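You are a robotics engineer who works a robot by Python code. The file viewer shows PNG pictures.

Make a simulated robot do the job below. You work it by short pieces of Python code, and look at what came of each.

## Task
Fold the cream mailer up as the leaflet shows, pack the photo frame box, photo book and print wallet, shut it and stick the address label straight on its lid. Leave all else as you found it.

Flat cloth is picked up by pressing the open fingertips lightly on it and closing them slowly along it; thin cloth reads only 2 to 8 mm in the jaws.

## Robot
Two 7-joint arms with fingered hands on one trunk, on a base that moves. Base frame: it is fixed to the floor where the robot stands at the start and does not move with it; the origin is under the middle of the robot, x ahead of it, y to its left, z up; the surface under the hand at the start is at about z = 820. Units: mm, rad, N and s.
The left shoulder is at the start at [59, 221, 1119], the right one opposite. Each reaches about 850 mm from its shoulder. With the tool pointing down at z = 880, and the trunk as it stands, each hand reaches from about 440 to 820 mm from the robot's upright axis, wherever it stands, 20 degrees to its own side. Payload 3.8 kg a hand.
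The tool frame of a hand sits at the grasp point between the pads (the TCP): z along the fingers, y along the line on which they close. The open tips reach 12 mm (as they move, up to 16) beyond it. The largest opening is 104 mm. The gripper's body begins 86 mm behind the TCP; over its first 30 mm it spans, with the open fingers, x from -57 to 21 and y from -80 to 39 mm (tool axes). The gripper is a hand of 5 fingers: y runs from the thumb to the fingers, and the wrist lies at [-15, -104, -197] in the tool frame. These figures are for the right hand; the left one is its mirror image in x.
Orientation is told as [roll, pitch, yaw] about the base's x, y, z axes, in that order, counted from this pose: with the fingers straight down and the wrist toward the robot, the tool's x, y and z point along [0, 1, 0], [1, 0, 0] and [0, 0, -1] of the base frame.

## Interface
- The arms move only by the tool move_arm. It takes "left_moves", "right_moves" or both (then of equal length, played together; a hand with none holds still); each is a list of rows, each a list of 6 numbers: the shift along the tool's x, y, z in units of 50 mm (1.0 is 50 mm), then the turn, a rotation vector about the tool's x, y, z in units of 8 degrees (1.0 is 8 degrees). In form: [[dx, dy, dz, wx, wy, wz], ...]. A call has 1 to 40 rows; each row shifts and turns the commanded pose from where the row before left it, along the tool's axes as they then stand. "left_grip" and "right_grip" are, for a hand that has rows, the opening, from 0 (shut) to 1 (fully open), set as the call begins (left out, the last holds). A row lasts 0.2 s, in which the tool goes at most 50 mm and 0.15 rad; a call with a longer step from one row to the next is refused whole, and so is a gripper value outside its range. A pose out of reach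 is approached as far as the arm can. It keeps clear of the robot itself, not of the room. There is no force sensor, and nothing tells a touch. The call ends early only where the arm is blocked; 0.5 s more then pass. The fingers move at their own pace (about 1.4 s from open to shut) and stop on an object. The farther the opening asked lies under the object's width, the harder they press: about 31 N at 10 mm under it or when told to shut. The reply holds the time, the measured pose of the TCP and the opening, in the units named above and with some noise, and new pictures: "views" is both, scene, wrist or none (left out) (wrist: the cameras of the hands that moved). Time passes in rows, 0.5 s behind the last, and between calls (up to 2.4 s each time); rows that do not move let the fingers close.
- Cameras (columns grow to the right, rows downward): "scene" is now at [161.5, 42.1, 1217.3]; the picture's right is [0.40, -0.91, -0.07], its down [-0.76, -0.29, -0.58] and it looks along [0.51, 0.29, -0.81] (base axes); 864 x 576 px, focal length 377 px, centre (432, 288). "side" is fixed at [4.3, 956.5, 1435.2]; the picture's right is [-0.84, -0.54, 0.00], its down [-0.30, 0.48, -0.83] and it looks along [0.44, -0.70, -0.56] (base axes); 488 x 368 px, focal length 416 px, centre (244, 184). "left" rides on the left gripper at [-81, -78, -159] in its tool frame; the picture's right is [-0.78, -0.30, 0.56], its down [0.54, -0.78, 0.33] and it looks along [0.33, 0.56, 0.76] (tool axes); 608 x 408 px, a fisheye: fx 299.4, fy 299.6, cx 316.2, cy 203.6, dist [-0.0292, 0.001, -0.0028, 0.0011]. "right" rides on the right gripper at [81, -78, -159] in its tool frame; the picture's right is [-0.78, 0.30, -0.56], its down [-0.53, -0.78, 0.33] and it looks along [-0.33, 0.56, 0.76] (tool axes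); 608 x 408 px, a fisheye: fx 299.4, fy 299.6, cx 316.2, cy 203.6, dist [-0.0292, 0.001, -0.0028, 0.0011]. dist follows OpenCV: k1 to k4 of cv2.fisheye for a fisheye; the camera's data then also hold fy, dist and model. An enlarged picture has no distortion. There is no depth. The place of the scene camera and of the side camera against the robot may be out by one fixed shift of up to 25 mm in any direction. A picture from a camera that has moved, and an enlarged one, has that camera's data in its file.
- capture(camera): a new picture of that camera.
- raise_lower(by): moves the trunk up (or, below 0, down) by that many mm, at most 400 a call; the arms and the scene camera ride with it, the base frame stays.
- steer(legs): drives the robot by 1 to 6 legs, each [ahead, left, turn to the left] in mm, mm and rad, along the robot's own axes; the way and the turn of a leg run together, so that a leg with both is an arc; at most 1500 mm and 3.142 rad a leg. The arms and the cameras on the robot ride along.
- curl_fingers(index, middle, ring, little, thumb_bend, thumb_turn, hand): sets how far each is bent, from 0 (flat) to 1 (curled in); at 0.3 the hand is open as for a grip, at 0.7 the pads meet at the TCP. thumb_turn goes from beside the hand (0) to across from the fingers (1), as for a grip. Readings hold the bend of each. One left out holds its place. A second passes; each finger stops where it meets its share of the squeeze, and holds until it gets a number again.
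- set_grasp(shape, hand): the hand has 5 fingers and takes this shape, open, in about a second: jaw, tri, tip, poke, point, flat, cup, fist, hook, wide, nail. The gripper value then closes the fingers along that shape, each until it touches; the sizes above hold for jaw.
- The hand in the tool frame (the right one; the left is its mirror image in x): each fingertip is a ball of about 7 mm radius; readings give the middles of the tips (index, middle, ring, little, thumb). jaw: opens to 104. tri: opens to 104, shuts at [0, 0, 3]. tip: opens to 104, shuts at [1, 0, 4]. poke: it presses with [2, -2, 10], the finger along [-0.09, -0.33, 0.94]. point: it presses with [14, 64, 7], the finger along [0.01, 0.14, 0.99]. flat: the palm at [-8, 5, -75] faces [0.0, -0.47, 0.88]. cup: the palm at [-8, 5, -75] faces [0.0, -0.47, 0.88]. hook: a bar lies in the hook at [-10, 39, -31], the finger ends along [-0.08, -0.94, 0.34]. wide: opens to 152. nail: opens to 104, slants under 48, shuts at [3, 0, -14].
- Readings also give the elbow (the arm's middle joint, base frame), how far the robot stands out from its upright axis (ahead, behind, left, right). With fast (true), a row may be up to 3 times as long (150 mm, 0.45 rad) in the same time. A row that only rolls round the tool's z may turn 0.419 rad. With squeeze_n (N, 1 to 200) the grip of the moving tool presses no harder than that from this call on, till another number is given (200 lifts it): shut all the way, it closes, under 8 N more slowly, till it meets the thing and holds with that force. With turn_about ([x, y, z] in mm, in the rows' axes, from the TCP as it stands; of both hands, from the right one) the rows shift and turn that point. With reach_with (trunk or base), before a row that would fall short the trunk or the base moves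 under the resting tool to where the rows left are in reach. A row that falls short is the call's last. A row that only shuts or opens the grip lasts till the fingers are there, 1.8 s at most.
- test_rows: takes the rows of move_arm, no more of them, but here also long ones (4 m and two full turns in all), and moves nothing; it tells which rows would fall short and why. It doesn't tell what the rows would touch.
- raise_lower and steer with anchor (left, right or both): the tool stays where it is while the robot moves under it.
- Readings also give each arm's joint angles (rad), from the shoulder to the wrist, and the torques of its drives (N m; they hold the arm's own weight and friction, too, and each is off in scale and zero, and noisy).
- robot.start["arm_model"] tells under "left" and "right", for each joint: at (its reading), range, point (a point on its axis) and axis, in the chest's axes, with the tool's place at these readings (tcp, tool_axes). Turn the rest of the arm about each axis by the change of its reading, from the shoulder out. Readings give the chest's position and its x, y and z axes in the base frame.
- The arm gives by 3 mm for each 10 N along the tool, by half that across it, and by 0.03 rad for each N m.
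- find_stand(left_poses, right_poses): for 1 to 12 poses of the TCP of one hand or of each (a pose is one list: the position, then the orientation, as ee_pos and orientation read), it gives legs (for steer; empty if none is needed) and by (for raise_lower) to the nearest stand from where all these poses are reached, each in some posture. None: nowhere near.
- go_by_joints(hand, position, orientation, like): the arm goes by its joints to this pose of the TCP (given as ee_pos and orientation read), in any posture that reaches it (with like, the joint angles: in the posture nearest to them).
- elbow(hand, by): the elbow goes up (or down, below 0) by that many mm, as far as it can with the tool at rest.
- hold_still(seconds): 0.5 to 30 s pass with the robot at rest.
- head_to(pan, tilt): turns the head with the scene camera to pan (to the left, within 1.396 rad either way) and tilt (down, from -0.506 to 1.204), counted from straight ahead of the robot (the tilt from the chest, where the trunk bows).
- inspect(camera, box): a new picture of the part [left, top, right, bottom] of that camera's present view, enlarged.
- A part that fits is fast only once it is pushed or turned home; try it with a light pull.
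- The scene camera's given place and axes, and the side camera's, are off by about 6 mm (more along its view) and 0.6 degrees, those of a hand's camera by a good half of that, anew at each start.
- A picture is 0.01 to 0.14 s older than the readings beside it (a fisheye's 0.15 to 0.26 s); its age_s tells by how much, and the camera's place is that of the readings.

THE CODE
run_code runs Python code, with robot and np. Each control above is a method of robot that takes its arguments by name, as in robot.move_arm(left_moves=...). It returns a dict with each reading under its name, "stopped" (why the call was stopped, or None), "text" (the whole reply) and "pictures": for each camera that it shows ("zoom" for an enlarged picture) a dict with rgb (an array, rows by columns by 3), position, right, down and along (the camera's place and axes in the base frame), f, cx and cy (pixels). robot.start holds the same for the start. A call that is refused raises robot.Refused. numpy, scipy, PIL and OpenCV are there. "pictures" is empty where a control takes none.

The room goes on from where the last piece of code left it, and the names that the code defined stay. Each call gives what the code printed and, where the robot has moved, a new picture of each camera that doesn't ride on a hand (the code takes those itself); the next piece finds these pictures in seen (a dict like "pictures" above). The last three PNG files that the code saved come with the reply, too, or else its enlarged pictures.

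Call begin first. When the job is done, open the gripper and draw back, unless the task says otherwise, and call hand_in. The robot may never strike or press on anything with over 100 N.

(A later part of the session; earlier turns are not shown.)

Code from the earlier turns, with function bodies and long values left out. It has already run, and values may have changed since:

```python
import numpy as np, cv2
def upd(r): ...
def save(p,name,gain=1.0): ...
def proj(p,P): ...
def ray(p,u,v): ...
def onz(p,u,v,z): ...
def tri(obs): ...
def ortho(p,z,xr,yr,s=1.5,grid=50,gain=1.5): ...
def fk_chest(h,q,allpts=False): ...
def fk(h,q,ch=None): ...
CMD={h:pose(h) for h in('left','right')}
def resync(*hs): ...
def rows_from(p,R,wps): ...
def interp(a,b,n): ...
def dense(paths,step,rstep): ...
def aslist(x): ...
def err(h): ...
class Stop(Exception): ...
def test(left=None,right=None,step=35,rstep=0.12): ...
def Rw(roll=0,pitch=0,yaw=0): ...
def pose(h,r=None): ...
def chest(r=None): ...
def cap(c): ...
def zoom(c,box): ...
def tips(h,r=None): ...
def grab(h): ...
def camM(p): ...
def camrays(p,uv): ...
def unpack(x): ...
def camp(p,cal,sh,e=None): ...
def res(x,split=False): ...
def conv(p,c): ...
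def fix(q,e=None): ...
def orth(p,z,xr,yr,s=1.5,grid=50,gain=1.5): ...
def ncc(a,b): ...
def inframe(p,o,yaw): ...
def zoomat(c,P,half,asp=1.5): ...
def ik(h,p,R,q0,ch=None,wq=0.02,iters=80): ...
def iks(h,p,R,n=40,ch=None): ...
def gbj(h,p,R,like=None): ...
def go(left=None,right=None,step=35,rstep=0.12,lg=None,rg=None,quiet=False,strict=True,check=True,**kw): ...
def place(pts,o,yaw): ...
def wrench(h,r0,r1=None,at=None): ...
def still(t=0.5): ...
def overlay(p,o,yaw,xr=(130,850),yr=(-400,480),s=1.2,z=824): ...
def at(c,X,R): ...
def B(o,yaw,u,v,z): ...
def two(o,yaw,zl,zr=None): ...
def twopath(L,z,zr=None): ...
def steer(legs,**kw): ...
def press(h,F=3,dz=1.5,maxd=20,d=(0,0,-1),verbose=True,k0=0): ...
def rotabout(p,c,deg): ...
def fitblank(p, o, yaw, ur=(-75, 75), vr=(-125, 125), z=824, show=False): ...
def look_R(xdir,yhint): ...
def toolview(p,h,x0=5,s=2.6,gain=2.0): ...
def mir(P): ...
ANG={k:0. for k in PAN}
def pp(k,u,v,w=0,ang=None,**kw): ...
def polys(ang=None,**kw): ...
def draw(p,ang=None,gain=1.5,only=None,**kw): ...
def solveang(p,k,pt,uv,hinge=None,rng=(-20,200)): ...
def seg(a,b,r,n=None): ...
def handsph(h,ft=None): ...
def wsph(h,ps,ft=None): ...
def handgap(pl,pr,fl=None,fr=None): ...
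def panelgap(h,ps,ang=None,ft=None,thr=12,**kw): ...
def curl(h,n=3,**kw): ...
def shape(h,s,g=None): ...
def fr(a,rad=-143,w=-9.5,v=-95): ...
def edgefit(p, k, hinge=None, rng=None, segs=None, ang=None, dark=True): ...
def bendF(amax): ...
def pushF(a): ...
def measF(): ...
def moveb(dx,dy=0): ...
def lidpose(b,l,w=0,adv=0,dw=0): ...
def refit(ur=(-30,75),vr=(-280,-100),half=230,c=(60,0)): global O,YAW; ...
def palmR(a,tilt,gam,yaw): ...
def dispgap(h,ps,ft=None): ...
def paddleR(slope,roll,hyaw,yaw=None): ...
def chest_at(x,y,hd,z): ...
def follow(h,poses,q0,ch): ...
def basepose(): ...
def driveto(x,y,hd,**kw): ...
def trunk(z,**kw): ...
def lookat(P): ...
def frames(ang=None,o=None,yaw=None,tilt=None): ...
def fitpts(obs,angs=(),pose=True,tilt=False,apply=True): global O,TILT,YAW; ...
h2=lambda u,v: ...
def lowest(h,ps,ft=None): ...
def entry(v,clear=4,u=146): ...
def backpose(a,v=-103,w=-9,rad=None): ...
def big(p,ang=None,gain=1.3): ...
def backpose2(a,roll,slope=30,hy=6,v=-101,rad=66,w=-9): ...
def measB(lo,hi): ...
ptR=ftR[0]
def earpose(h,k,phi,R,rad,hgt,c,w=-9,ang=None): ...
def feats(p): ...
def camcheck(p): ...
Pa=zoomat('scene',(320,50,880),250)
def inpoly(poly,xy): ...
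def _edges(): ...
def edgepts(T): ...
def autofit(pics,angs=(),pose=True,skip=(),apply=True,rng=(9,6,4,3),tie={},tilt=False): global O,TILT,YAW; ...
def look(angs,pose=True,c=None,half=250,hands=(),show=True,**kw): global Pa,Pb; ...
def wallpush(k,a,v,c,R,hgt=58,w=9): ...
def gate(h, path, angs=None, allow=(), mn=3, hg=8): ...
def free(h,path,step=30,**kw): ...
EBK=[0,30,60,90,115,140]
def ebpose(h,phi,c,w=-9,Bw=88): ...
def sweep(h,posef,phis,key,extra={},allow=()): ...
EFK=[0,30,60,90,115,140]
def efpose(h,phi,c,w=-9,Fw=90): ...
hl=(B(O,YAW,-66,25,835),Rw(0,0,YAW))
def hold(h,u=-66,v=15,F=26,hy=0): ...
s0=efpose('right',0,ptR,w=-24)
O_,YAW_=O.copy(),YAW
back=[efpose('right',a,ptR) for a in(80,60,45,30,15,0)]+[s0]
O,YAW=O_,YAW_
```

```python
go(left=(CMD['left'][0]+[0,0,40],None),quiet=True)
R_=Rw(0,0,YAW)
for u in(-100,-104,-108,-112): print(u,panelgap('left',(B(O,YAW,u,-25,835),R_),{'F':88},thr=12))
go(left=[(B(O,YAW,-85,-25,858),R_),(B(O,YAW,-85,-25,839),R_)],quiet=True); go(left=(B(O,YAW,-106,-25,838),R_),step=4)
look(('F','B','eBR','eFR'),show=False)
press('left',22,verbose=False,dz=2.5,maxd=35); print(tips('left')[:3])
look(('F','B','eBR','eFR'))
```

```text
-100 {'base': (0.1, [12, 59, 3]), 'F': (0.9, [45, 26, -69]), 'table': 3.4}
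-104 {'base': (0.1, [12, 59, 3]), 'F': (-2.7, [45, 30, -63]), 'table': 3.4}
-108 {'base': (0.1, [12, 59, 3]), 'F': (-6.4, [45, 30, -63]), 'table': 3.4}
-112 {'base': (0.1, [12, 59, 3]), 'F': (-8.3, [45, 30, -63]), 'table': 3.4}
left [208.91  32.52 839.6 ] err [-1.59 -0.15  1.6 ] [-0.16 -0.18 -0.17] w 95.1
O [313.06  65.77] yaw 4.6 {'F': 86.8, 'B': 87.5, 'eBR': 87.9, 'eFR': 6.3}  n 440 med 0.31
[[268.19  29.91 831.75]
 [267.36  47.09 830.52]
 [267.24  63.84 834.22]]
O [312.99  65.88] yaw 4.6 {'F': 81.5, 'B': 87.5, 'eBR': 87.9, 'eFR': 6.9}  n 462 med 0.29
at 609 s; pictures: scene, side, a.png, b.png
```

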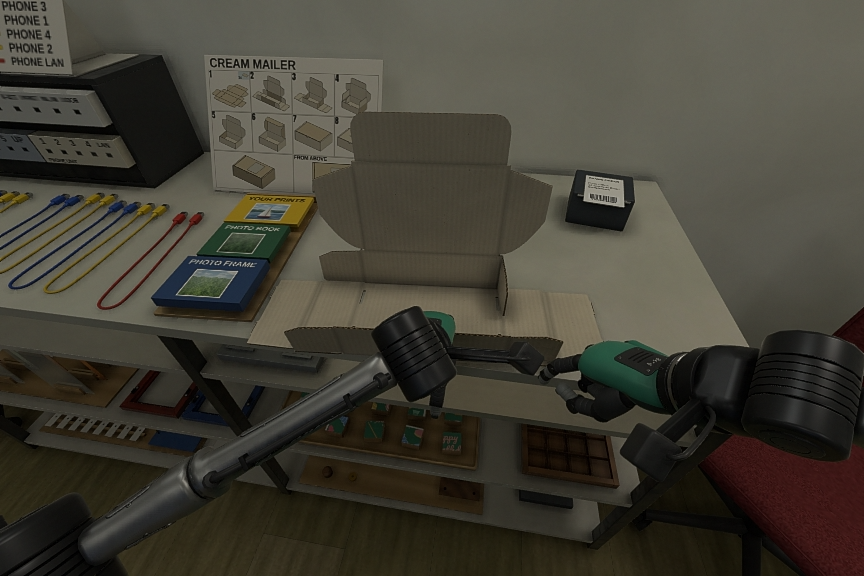

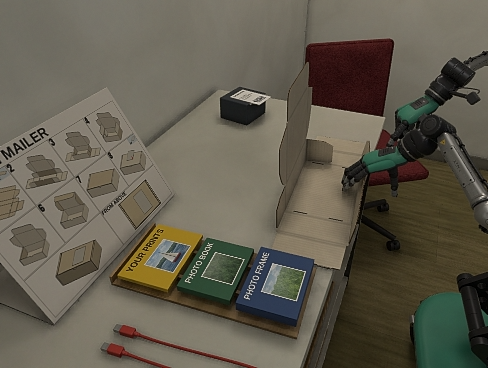

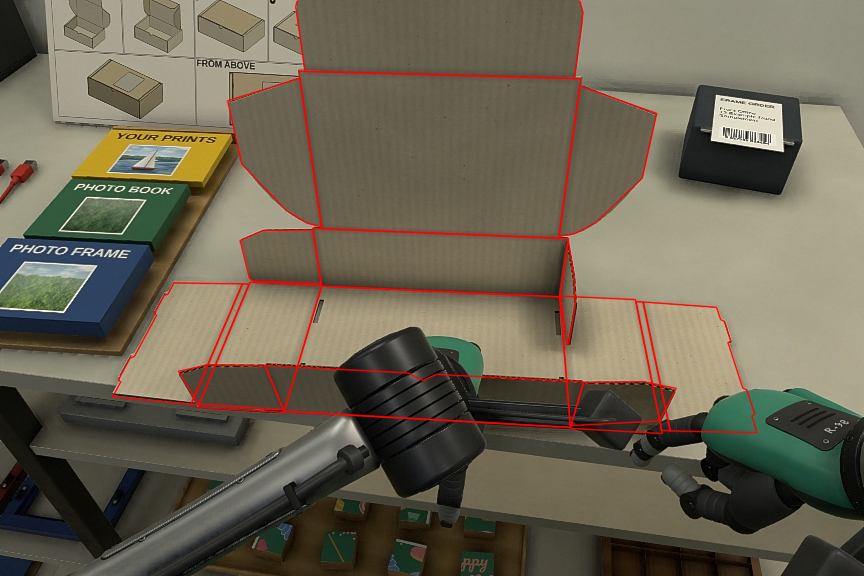

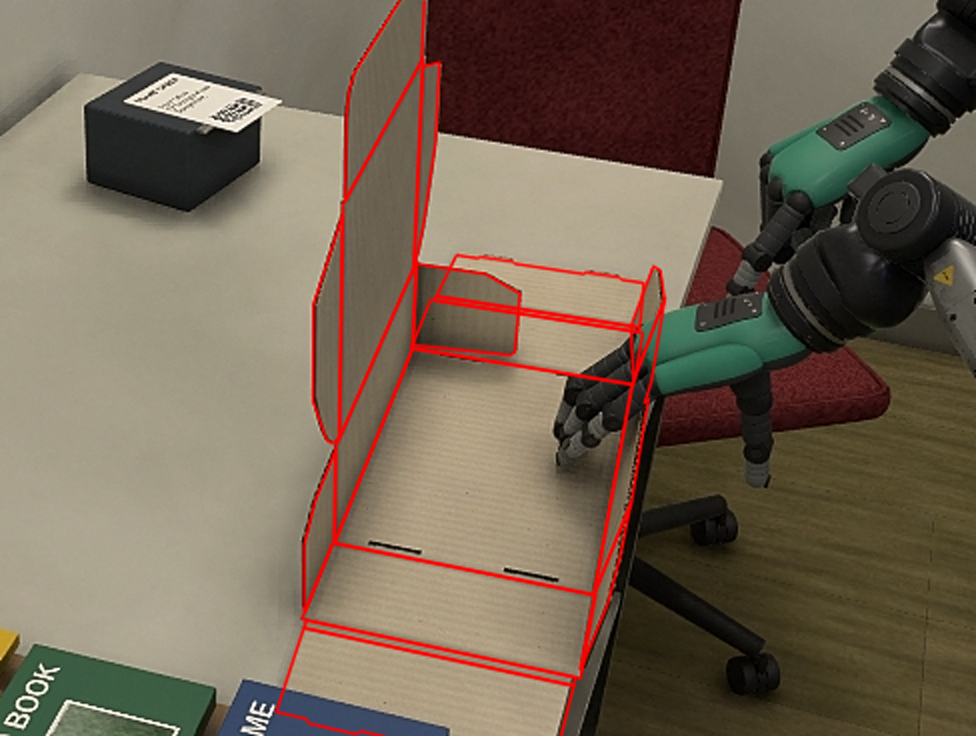

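```python
def efpose(h,phi,c,w=-9,Fw=83):
    sg=1 if h=='right' else -1; k='eF'+('R' if h=='right' else 'L')
    f=lambda v:np.interp(phi,EFK,v)
    return earpose(h,k,phi,Rw(0,-f([8,8,5,0,-5,-8]),sg*f([45,50,65,82,90,95])+YAW),f([60,60,56,50,47,46]),f([32,32,38,46,50,50]),c,w,ang={'F':Fw})
s0=efpose('right',5,ptR,w=-22); free('right',[s0])
sweep('right',lambda a:efpose('right',a,ptR),[5,12,20,28,36,45],'eFR',{'F':83}); ANG['eFR']=42; look(('F','B','eBR','eFR'))
```

```text
right [ 196.15 -182.52  846.  ] err [-2.93 -0.65  2.26] [-0.09 -0.15  0.22] w 95.8
eFR 45 F [ 0.55 -0.88 -3.17] [13.3, 62.7, -0.5]
O [313.14  65.8 ] yaw 4.6 {'F': 80.6, 'B': 87.5, 'eBR': 87.9, 'eFR': 41.9}  n 455 med 0.27
at 618 s; pictures: scene, side, a.png, b.png
```

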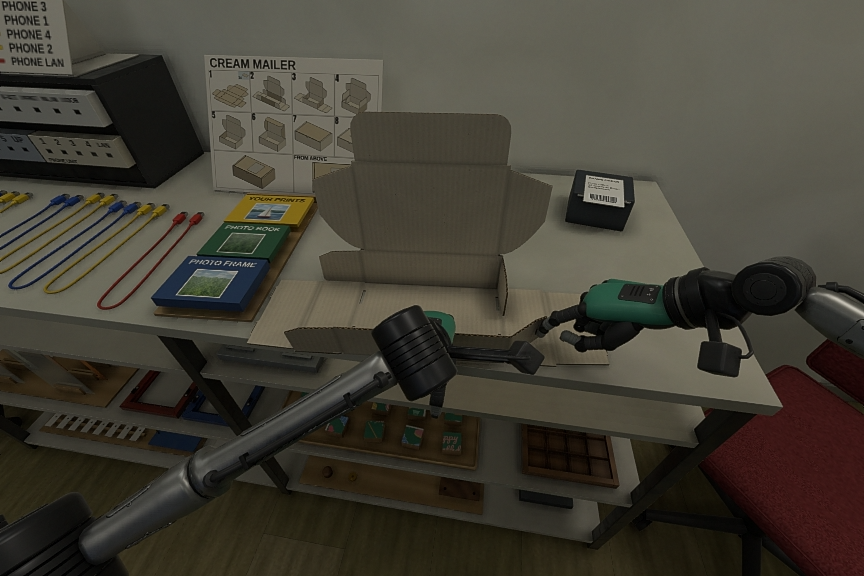

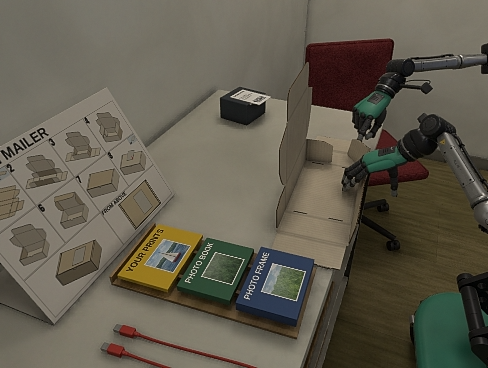

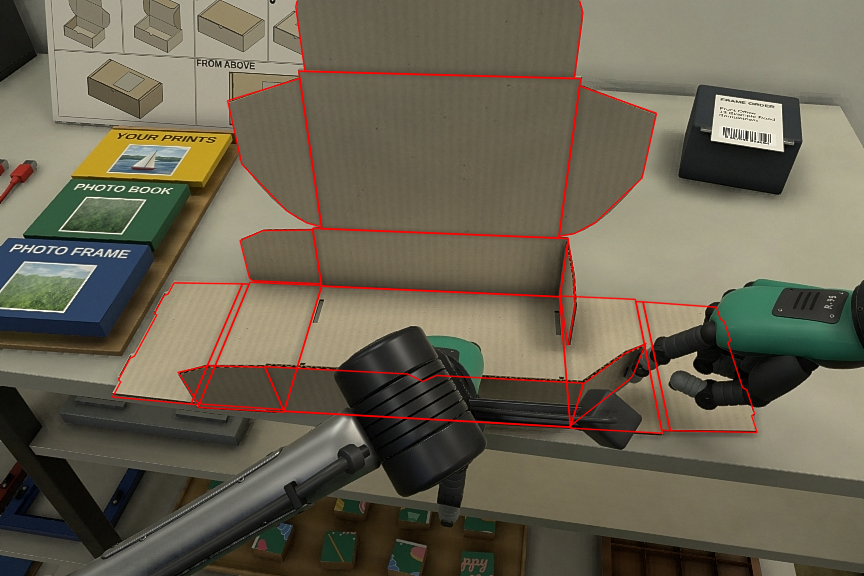

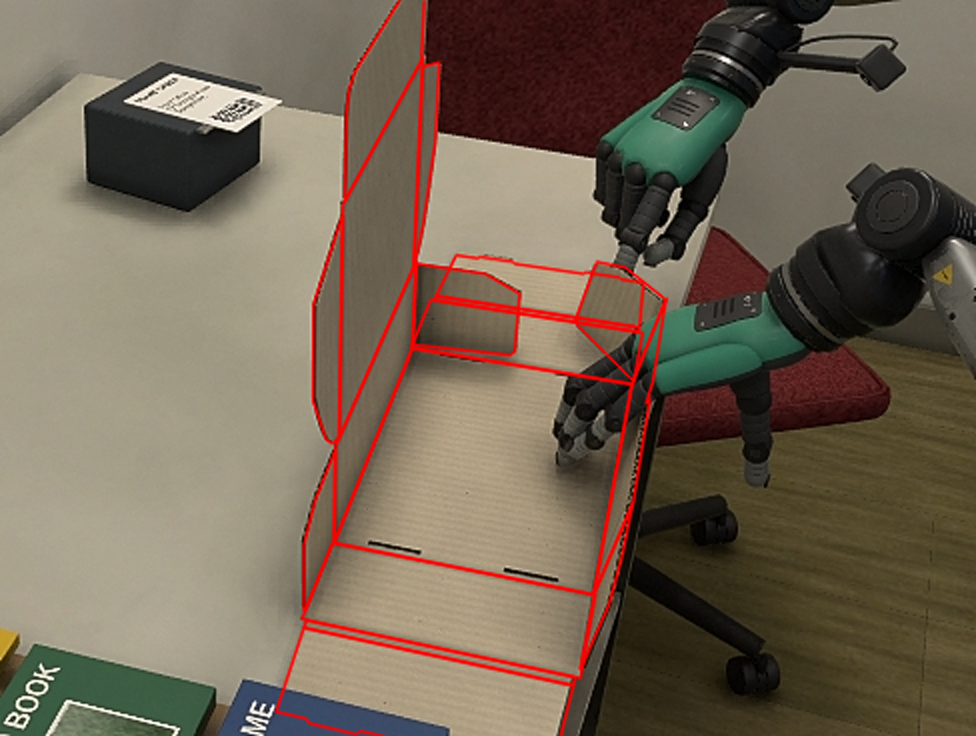

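```python
sweep('right',lambda a:efpose('right',a,ptR,Fw=81),[55,65,75,85,95,105,115,123,131,138],'eFR',{'F':81}); ANG['eFR']=132; look(('F','B','eBR','eFR'),show=False); save(draw(Pa),'c.png')
go(right=[efpose('right',a,ptR,Fw=81) for a in(125,110,95,80,65)],step=10,quiet=True); ANG['eFR']=90; look(('F','B','eBR','eFR'))
```

```text
eFR 138 F [ 2.43 -2.2  -1.62] [13.8, 61.8, 0.4]
O [313.36  65.9 ] yaw 4.6 {'F': 77.5, 'B': 87.6, 'eBR': 86.3, 'eFR': 139.6}  n 439 med 0.26
O [313.3   65.79] yaw 4.6 {'F': 80.6, 'B': 87.5, 'eBR': 87.8, 'eFR': 88.0}  n 449 med 0.27
at 631 s; pictures: scene, side, c.png, a.png, b.png
```

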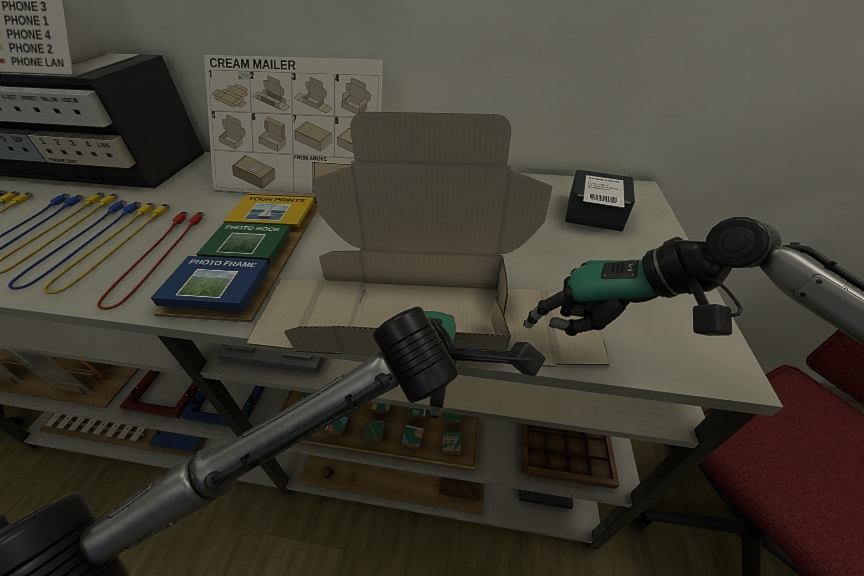

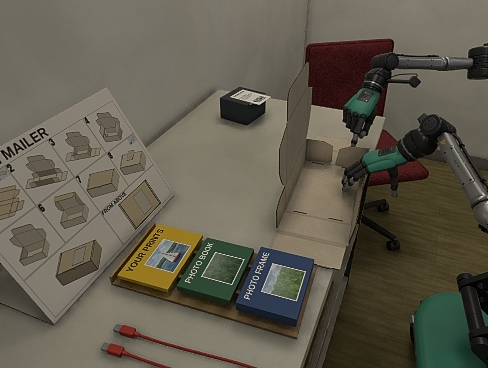

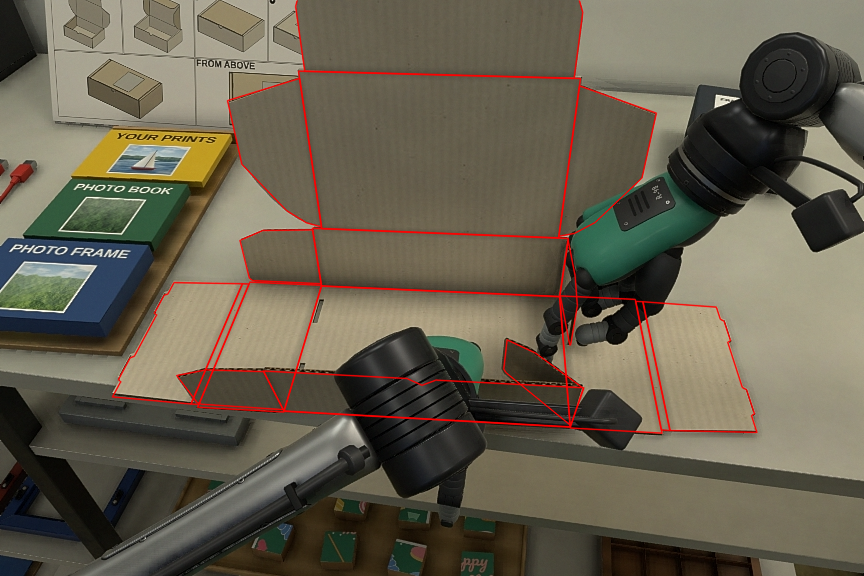

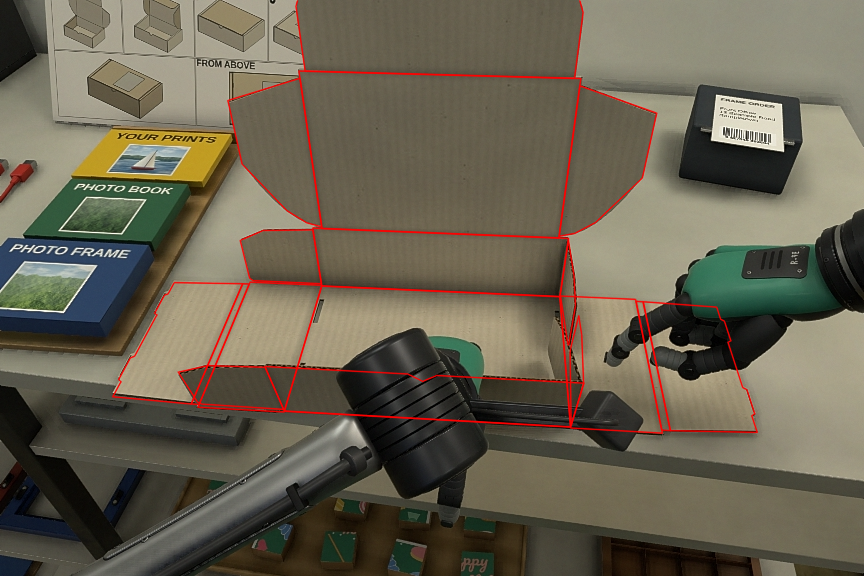

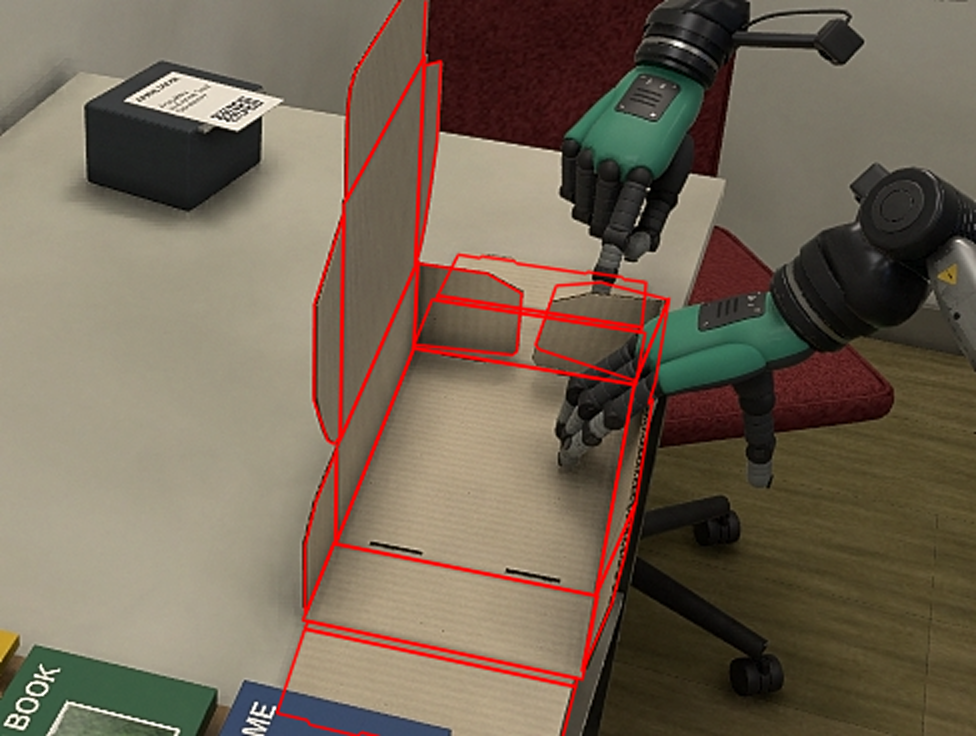

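```python
ANG['eFR']=101; look(('F','B','eBR','eFR'),show=False)
def earin(h,k,phi,c,hy=85,pt=15,rad=50,hgt=52):
    sg=1 if h=='right' else -1
    return earpose(h,k,phi,Rw(0,pt,sg*hy+YAW),rad,hgt,c,w=9)
s0=earin('right','eFR',ANG['eFR']+14,ptR); print(panelgap('right',s0))
free('right',[(CMD['right'][0]+[0,0,55],None),(s0[0]+[0,0,45],s0[1]),s0])
sweep('right',lambda a:earin('right','eFR',a,ptR),[ANG['eFR'],96,92,89],'eFR'); go(right=s0,step=8,quiet=True)
ANG['eFR']=91; free('right',[(s0[0]+[0,0,60],None),(s0[0]+[-40,-120,100],None)]); look(('F','B','eBR','eFR'))
```

```text
O [313.35  65.82] yaw 4.7 {'F': 82.4, 'B': 87.5, 'eBR': 87.8, 'eFR': 102.5}  n 453 med 0.28
{'eFR': (8.7, [18, 30, -27])}
right [285.08 -90.64 899.  ] err [-3.8  -0.85  2.69] [-0.01 -0.17  0.18] w 0.1
eFR 89 F [-0.2   0.18  0.75] [14.6, 63.3, -0.4]
right [ 244.69 -211.24  999.6 ] err [-4.18 -1.46  3.29] [ 0.16 -0.33  0.22] w 0.1
O [313.35  65.89] yaw 4.6 {'F': 82.2, 'B': 87.5, 'eBR': 88.0, 'eFR': 91.5}  n 473 med 0.28
at 645 s; pictures: scene, side, a.png, b.png
```

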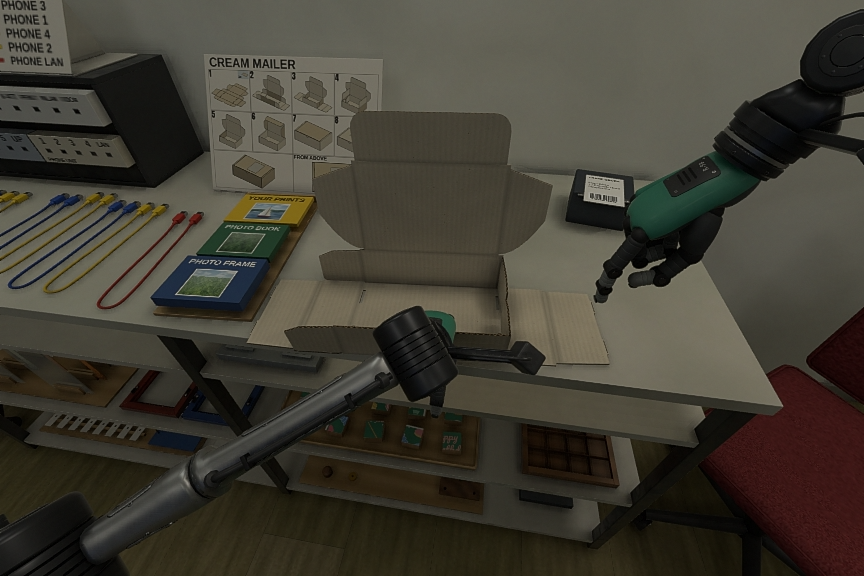

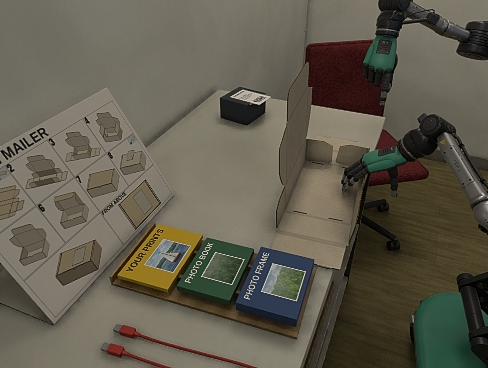

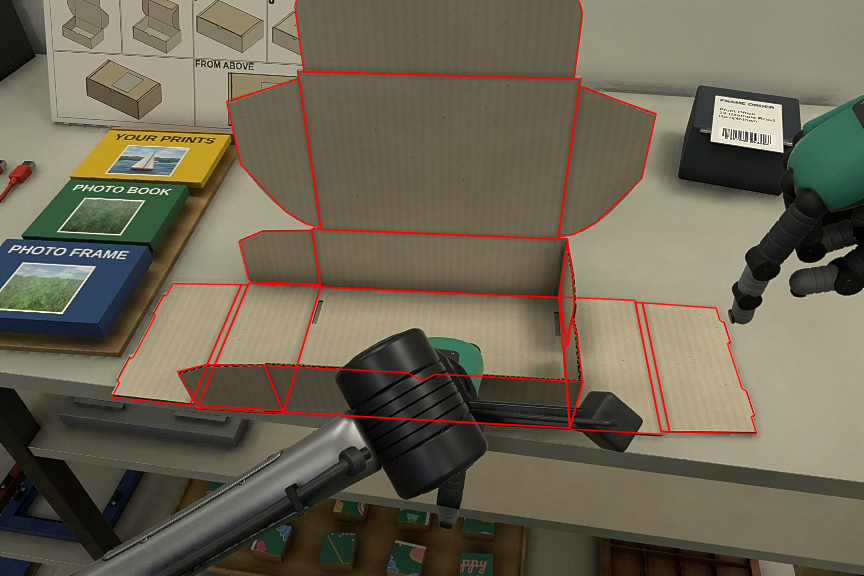

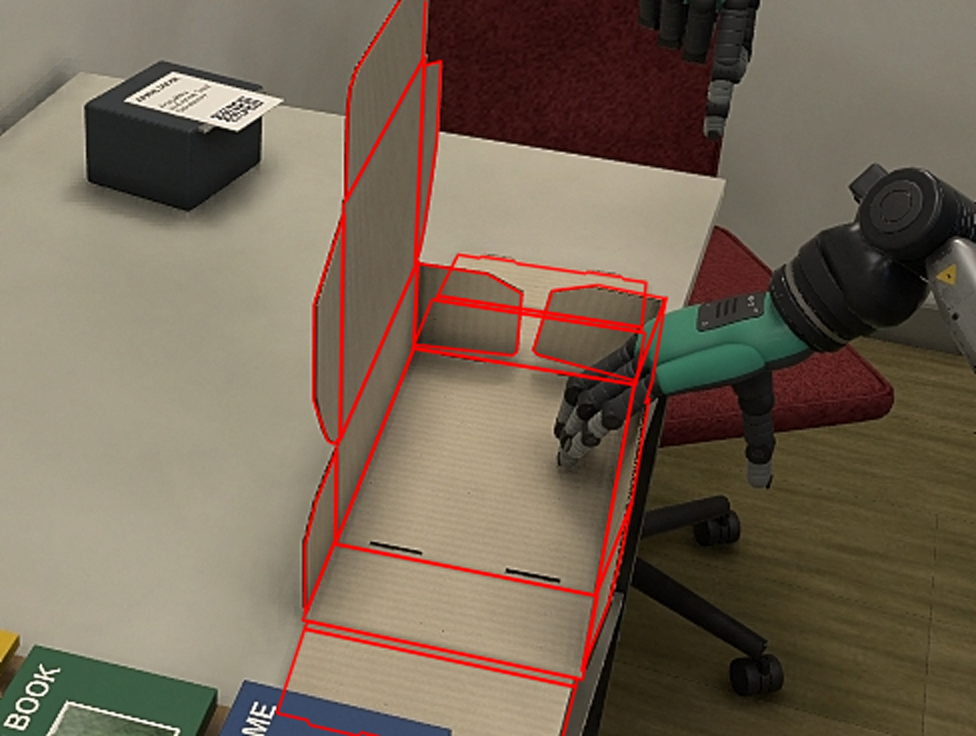

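```python
go(left=[(CMD['left'][0]+[0,0,22],None),(CMD['left'][0]+[25,0,30],None)],step=8,quiet=True)
go(left=[(CMD['left'][0]+[0,0,110],None),((170,230,1010),Rw(0,0,-10))],right=((170,-230,1010),Rw(0,0,30)))
ftL=shape('left','point'); ptL=ftL[0]; shape('right','jaw',1.0)
driveto(-260,260,-15)
go(left=((200,560,1080),Rw(0,0,-30)),right=((110,-60,1010),Rw(0,0,10)))
lookat((430,380,850))
Pi=zoomat('scene',(450,450,850),190); Pi2=zoomat('side',(450,450,850),190); Pi3=zoom('left',[190,30,570,330])
save(Pi,'a.png',1.6); save(cv2.resize(Pi2['rgb'],None,fx=2,fy=2,interpolation=cv2.INTER_CUBIC),'b.png',1.5); save(Pi3,'c.png',1.4)
```

```text
left [ 168.33  230.54 1013.8 ] err [-1.67  0.54  3.8 ] [ 0.22 -0.39 -0.03] w 94.8
right [ 164.85 -230.11 1011.8 ] err [-5.15 -0.11  1.8 ] [-0.05 -0.03  0.08] w 0.1
left point [0.29, 1.0, 1.0, 1.0, 0.98, 0.87] [[-13.2, 63.0, -1.0], [10.0, -6.9, -57.4], [24.4, -10.1, -63.6], [37.2, -9.8, -65.9], [-18.0, 30.2, -27.5]]
right jaw [0.32, 0.3, 0.3, 0.3, 0.33, 0.97] [[6.5, 54.6, 3.0], [-10.8, 58.6, 3.8], [-26.9, 59.7, -0.3], [-42.9, 57.9, -19.1], [0.4, -59.3, 2.2]]
base [-260.28  268.2 ] -14.438536437296746 None
left [ 198.37  559.2  1080.  ] err [-1.63 -0.8  -0.  ] [-0.12 -0.2  -0.31] w 96.1
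right [ 109.94  -59.36 1009.2 ] err [-0.06  0.64 -0.8 ] [ 0.11  0.02 -0.09] w 102.9
at 665 s; pictures: scene, side, a.png, b.png, c.png
```

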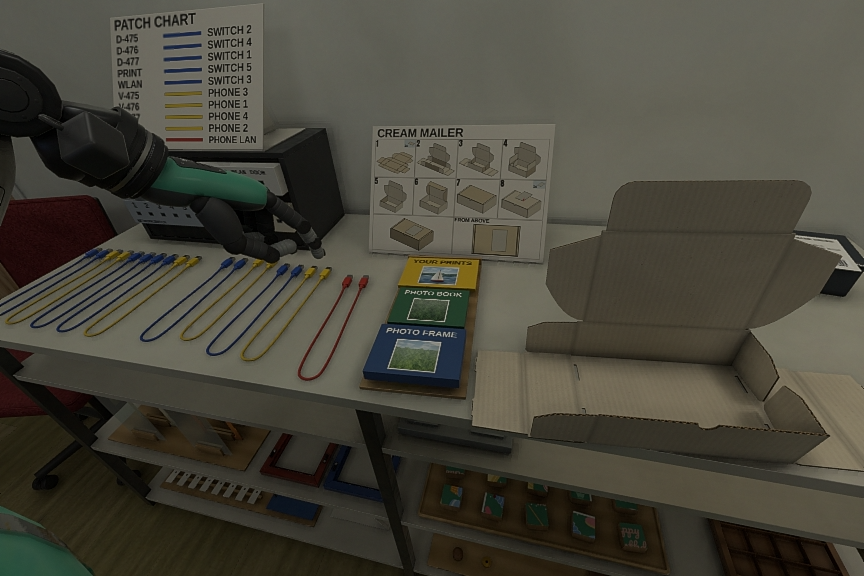

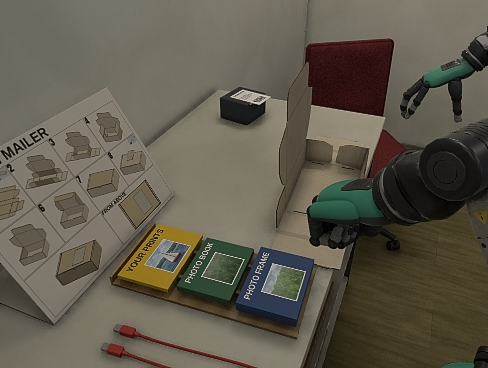

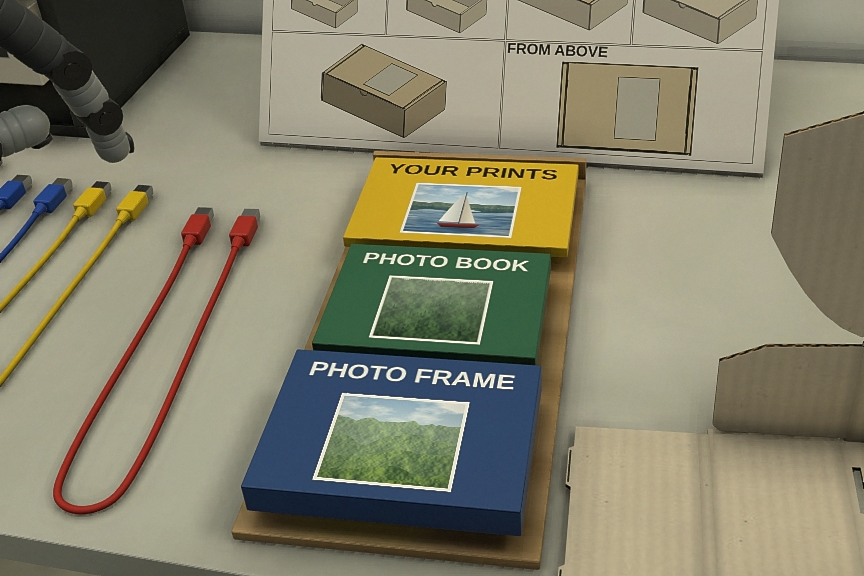

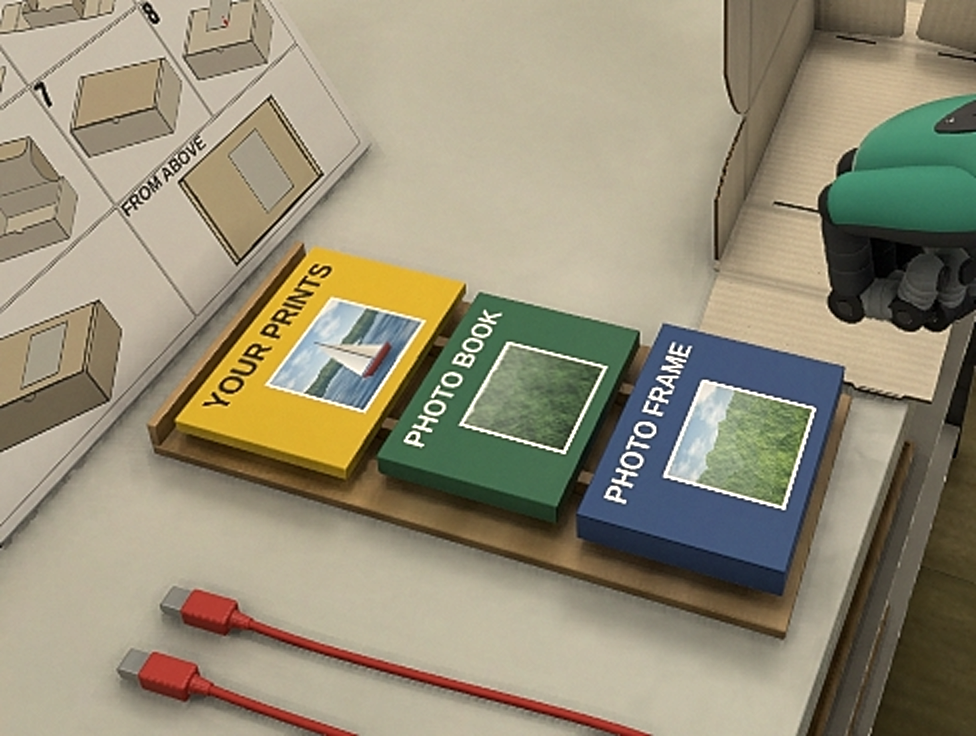

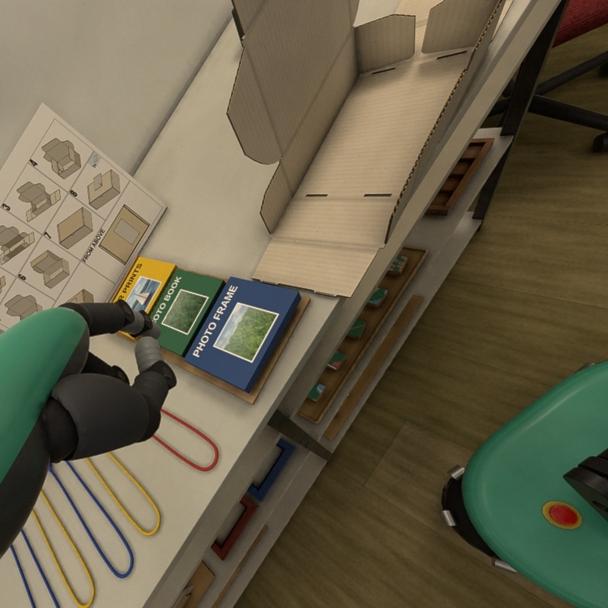

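```python
cor={'frame':[((242,486),(785,576)),((521,512),(845,366)),((541,365),(663,323)),((297,350),(577,513))],
 'book':[((314,342),(556,506)),((535,357),(640,331)),((551,254),(479,292)),((347,244),(379,459))],
 'prints':[((344,239),(346,471)),((569,248),(466,284)),((578,164),(314,248)),((374,157),(175,422))]}
ITEM={}
for k,L in cor.items():
    X=[];R_=[]
    for a,b in L:
        x,e=tri([(Pi,*a),(Pi2,b[0]/2,b[1]/2)]); X.append(x); R_.append(e[0])
    X=np.array(X); c=X.mean(0); dv=(X[0]-X[1]+X[3]-X[2])/2; du=(X[3]-X[0]+X[2]-X[1])/2
    yaw=np.degrees(np.arctan2(-dv[0],dv[1])); ITEM[k]=dict(c=c,L=np.linalg.norm(dv),W=np.linalg.norm(du),yaw=yaw); print(k,X.round(1).tolist(),np.round(R_,1),ITEM[k])
print('frame bottom',tri([(Pi,243,507),(Pi2,782/2,596/2)]),'board',tri([(Pi,233,532),(Pi2,785/2,629/2)]))
def vert(p,top,u,v):
    zs=np.arange(-40,0,0.1); return zs[np.argmin([np.linalg.norm(proj(p,top+[0,0,z])-[u,v]) for z in zs])]
print('book t',vert(Pi2,tri([(Pi,314,342),(Pi2,278,253)])[0],555/2,523/2),'prints t',vert(Pi2,tri([(Pi,344,239),(Pi2,173,235.5)])[0],346/2,479/2))
print('leaflet',tri([(Pi,763,175),(Pi2,370/2,150/2)]))
```

```text
frame [[258.7, 508.3, 860.1], [268.2, 359.1, 861.1], [376.9, 366.5, 861.6], [366.7, 514.6, 861.5]] [0.9 0.1 0.2 0.2] {'c': array([317.61, 437.13, 861.11]), 'L': np.float64(148.90897964602155), 'W': np.float64(108.56327136061452), 'yaw': np.float64(3.7753531918342613)}
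book [[381.2, 509.7, 855.4], [389.2, 372.3, 855.8], [493.2, 378.5, 855.4], [481.1, 519.2, 857.2]] [0.3 0.3 0.  0.3] {'c': array([436.19, 444.92, 855.97]), 'L': np.float64(139.38976113928084), 'W': np.float64(102.27438285084003), 'yaw': np.float64(4.143992201130959)}
prints [[497.5, 527.5, 849.0], [508.0, 368.8, 849.7], [614.1, 376.8, 850.7], [602.9, 535.7, 851.5]] [0.1 0.8 0.8 0.4] {'c': array([555.66, 452.17, 850.21]), 'L': np.float64(159.19837736686466), 'W': np.float64(106.07190328143061), 'yaw': np.float64(3.905040100481816)}
frame bottom (array([258.11, 509.6 , 845.03]), [0.1541514040507703, 0.15415140405072153]) board (array([253.19, 516.19, 829.23]), [0.49892554845041365, 0.49892554845037557])
book t -13.899999999999629 prints t -6.3999999999995225
leaflet (array([658.22, 238.27, 823.57]), [1.5766491257512836, 1.5766491257510822])
at 665 s; pictures: none, as the robot has not moved
```

```python
for k,t in(('frame',17.5),('book',13),('prints',7)): ITEM[k]['t']=t
OBS={k:(v['c'][:2],v['yaw'],np.array([v['W']/2,v['L']/2]),v['c'][2]) for k,v in ITEM.items()}
OBS['tray']=(np.array([447,445.]),3.9,np.array([195,85.]),843); OBS['disp']=(np.array([667,-250.]),-10.5,np.array([73,58.]),888)
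OBS['leaflet']=(np.array([760,440.]),0,np.array([105,205.]),1100); OBS['patch']=(np.array([720,950.]),0,np.array([130,230.]),1200)
def obsgap(h,ps,ft=None,thr=12):
    c,rad=wsph(h,ps,ft); out={}
    for k,(o,y,hf,top) in OBS.items():
        l=place(c[:,:2]-o,(0,0),-y); d=np.maximum(np.abs(l)-hf,0); g=(np.sqrt((d**2).sum(1)+np.maximum(c[:,2]-top,0)**2)-rad).min()
        if g<thr: out[k]=round(float(g),1)
    return out
def gate(h,path,angs=None,allow=(),mn=3,hg=8):
    bad=False
    for i,ps in enumerate(path):
        g=panelgap(h,ps,None if angs is None else angs[i],thr=mn); g.update(obsgap(h,ps,thr=mn+2)); g={k:v for k,v in g.items() if k not in allow}
        hgap=handgap(ps,pose('right')) if h=='left' else handgap(pose('left'),ps)
        if g or hgap<hg: print('gate',i,g,round(hgap)); bad=True
    if bad: raise Stop('clearance')
driveto(-170,270,-20); lookat((330,120,860)); look(('F','B','eBR','eFR'),show=False)
def ebpose(h,phi,c,w=-9,Bw=86):
    sg=1 if h=='right' else -1; k='eB'+('R' if h=='right' else 'L')
    f=lambda v:np.interp(phi,EBK,v)
    return earpose(h,k,phi,Rw(0,-f([10,10,8,5,0,0]),sg*f([88,88,85,72,62,52])+YAW),f([60,60,55,50,48,46]),f([34,34,42,50,53,53]),c,w,ang={'B':Bw})
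hr=(B(O,YAW,8,-45,834),Rw(0,0,YAW)); print(panelgap('right',hr))
for a in(0,30,60,90,105,120,138): ps=ebpose('left',a,ptL); print(a,round(handgap(ps,hr)),panelgap('left',ps,{'eBL':a,'B':86},thr=12),obsgap('left',ps,thr=25))
print(test(left=[ebpose('left',a,ptL) for a in(0,30,60,90,120,138)],right=[(hr[0]+[0,0,100],hr[1])]+[hr]*5).split('fingertips')[0])
```

```text
base [-170.41  265.05] -20.45459328617039 None
O [314.18  65.73] yaw 4.6 {'F': 83.4, 'B': 87.4, 'eBR': 87.7, 'eFR': 92.7}  n 386 med 0.33
{'base': (-1.3, [-11, 59, 4]), 'B': (-2.7, [-11, 65, -12]), 'lid': (10.9, [-11, 58, -46]), 'table': 2.0}
0 204 {'eBL': (-1.3, [-12, 63, -23])} {}
30 193 {'eBL': (-0.3, [-13, 65, -17])} {}
60 161 {'eBL': (-0.2, [-13, 65, -17])} {}
90 133 {'eBL': (-0.5, [-13, 65, -17]), 'wL': (10.0, [38, 22, -86])} {}
105 119 {'eBL': (-1.1, [-13, 65, -17]), 'wL': (9.0, [38, 22, -86])} {}
120 107 {'eBL': (-1.3, [-13, 65, -17]), 'wL': (10.3, [38, 22, -86])} {}
138 83 {'eBL': (-1.2, [-13, 65, -17]), 'wL': (10.0, [38, 22, -86])} {}
every row is in reach
left
at 669 s; pictures: scene, side, 968_zoom.png, 970_zoom.png
```

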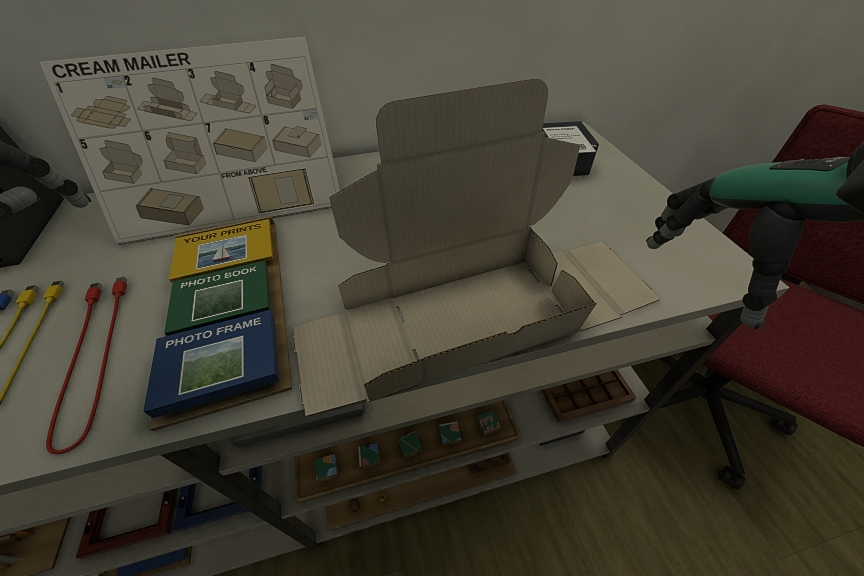

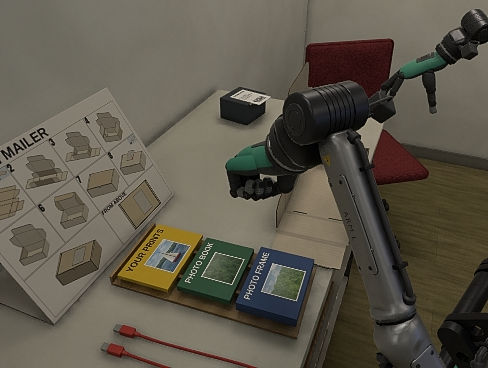

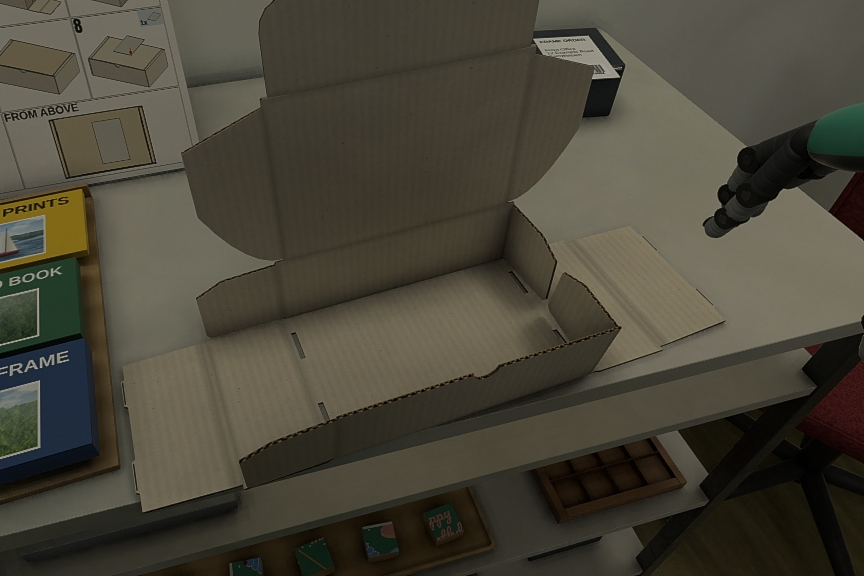

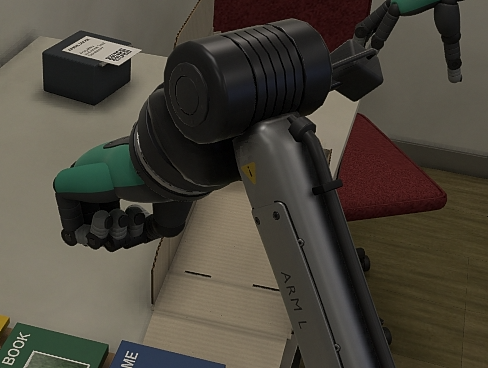

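```python
RHh=Rw(0,8,YAW)
free('right',[(B(O,YAW,-15,-45,950),RHh),(B(O,YAW,-6,-45,850),RHh)],step=25)
go(right=(B(O,YAW,6,-45,846),RHh),step=4); look(('F','B','eBR','eFR'),show=False)
press('right',22,verbose=False,dz=2.5,maxd=35); print(tips('right')[:,2],err('right'))
look(('F','B','eBR','eFR'),show=False)
s0=ebpose('left',0,ptL,w=-24,Bw=ANG['B'])
free('left',[(s0[0]+[0,70,110],s0[1]),(s0[0]+[0,20,30],s0[1]),s0]); look(('F','B','eBL'))
```

```text
right [309.57  21.33 851.5 ] err [-2.24  0.94  1.5 ] [-0.24  0.12 -0.05] w 102.9
right [321.6   22.82 845.6 ] err [-2.18  1.46 -0.4 ] [-0.35  0.11 -0.09] w 102.9
O [315.62  65.46] yaw 5.0 {'F': 83.4, 'B': 87.4, 'eBR': 87.8, 'eFR': 93.0}  n 338 med 0.45
[830.74 830.32 833.95 853.01 841.62] (array([-0.14,  2.12, 12.6 ]), array([-0.39, -3.  , -0.07]))
O [316.23  65.59] yaw 5.2 {'F': 83.4, 'B': 87.0, 'eBR': 87.5, 'eFR': 94.5}  n 338 med 0.44
left [408.8  322.18 845.  ] err [-0.65  3.79  1.74] [ 0.04 -0.11 -0.04] w 96.1
O [318.3   65.38] yaw 5.4 {'F': 83.7, 'B': 87.3, 'eBL': -0.8}  n 449 med 0.42
at 682 s; pictures: scene, side, a.png, b.png
```

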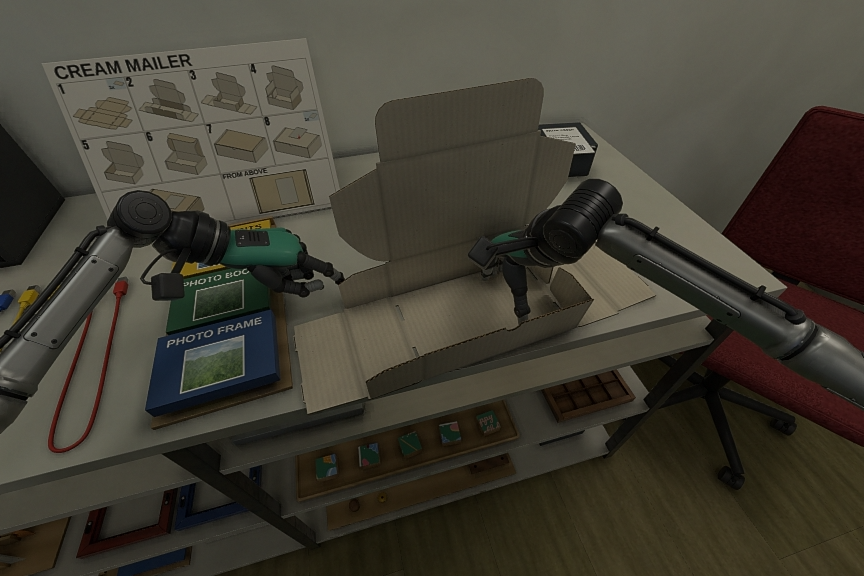

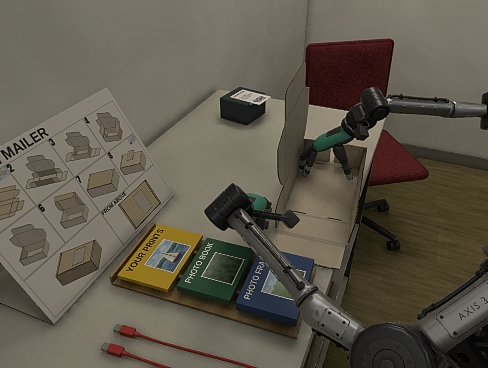

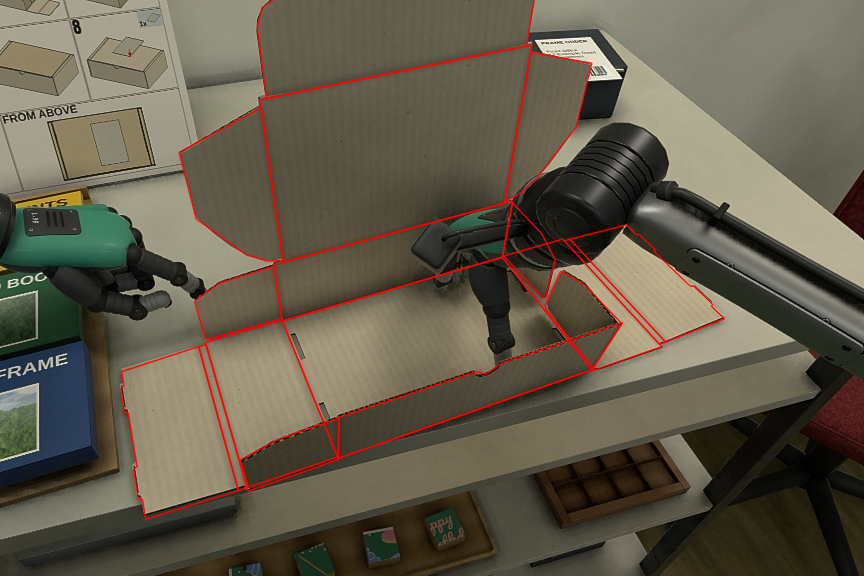

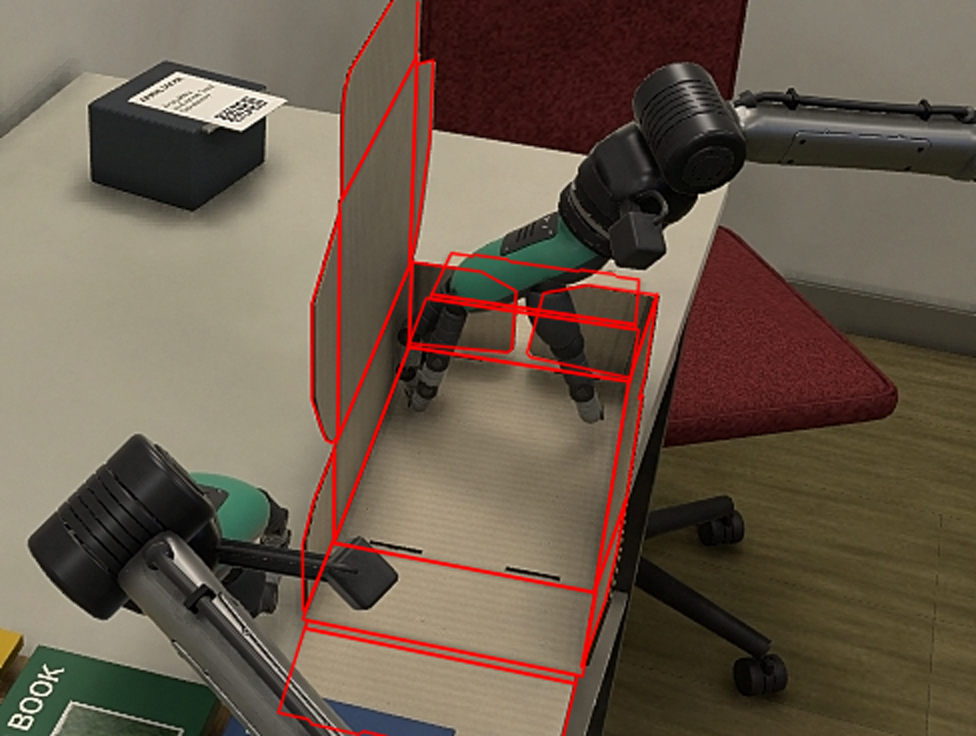

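```python
sweep('left',lambda a:ebpose('left',a,ptL,Bw=88),[0,8,16,24,32,40],'eBL',{'B':88}); ANG['eBL']=36; look(('F','B','eBL'))
```

```text
eBL 40 F [0.14 0.94 0.61] [-14.1, 62.0, 0.1]
O [318.4   65.37] yaw 5.4 {'F': 83.6, 'B': 88.3, 'eBL': 39.7}  n 411 med 0.28
at 686 s; pictures: scene, side, a.png, b.png
```

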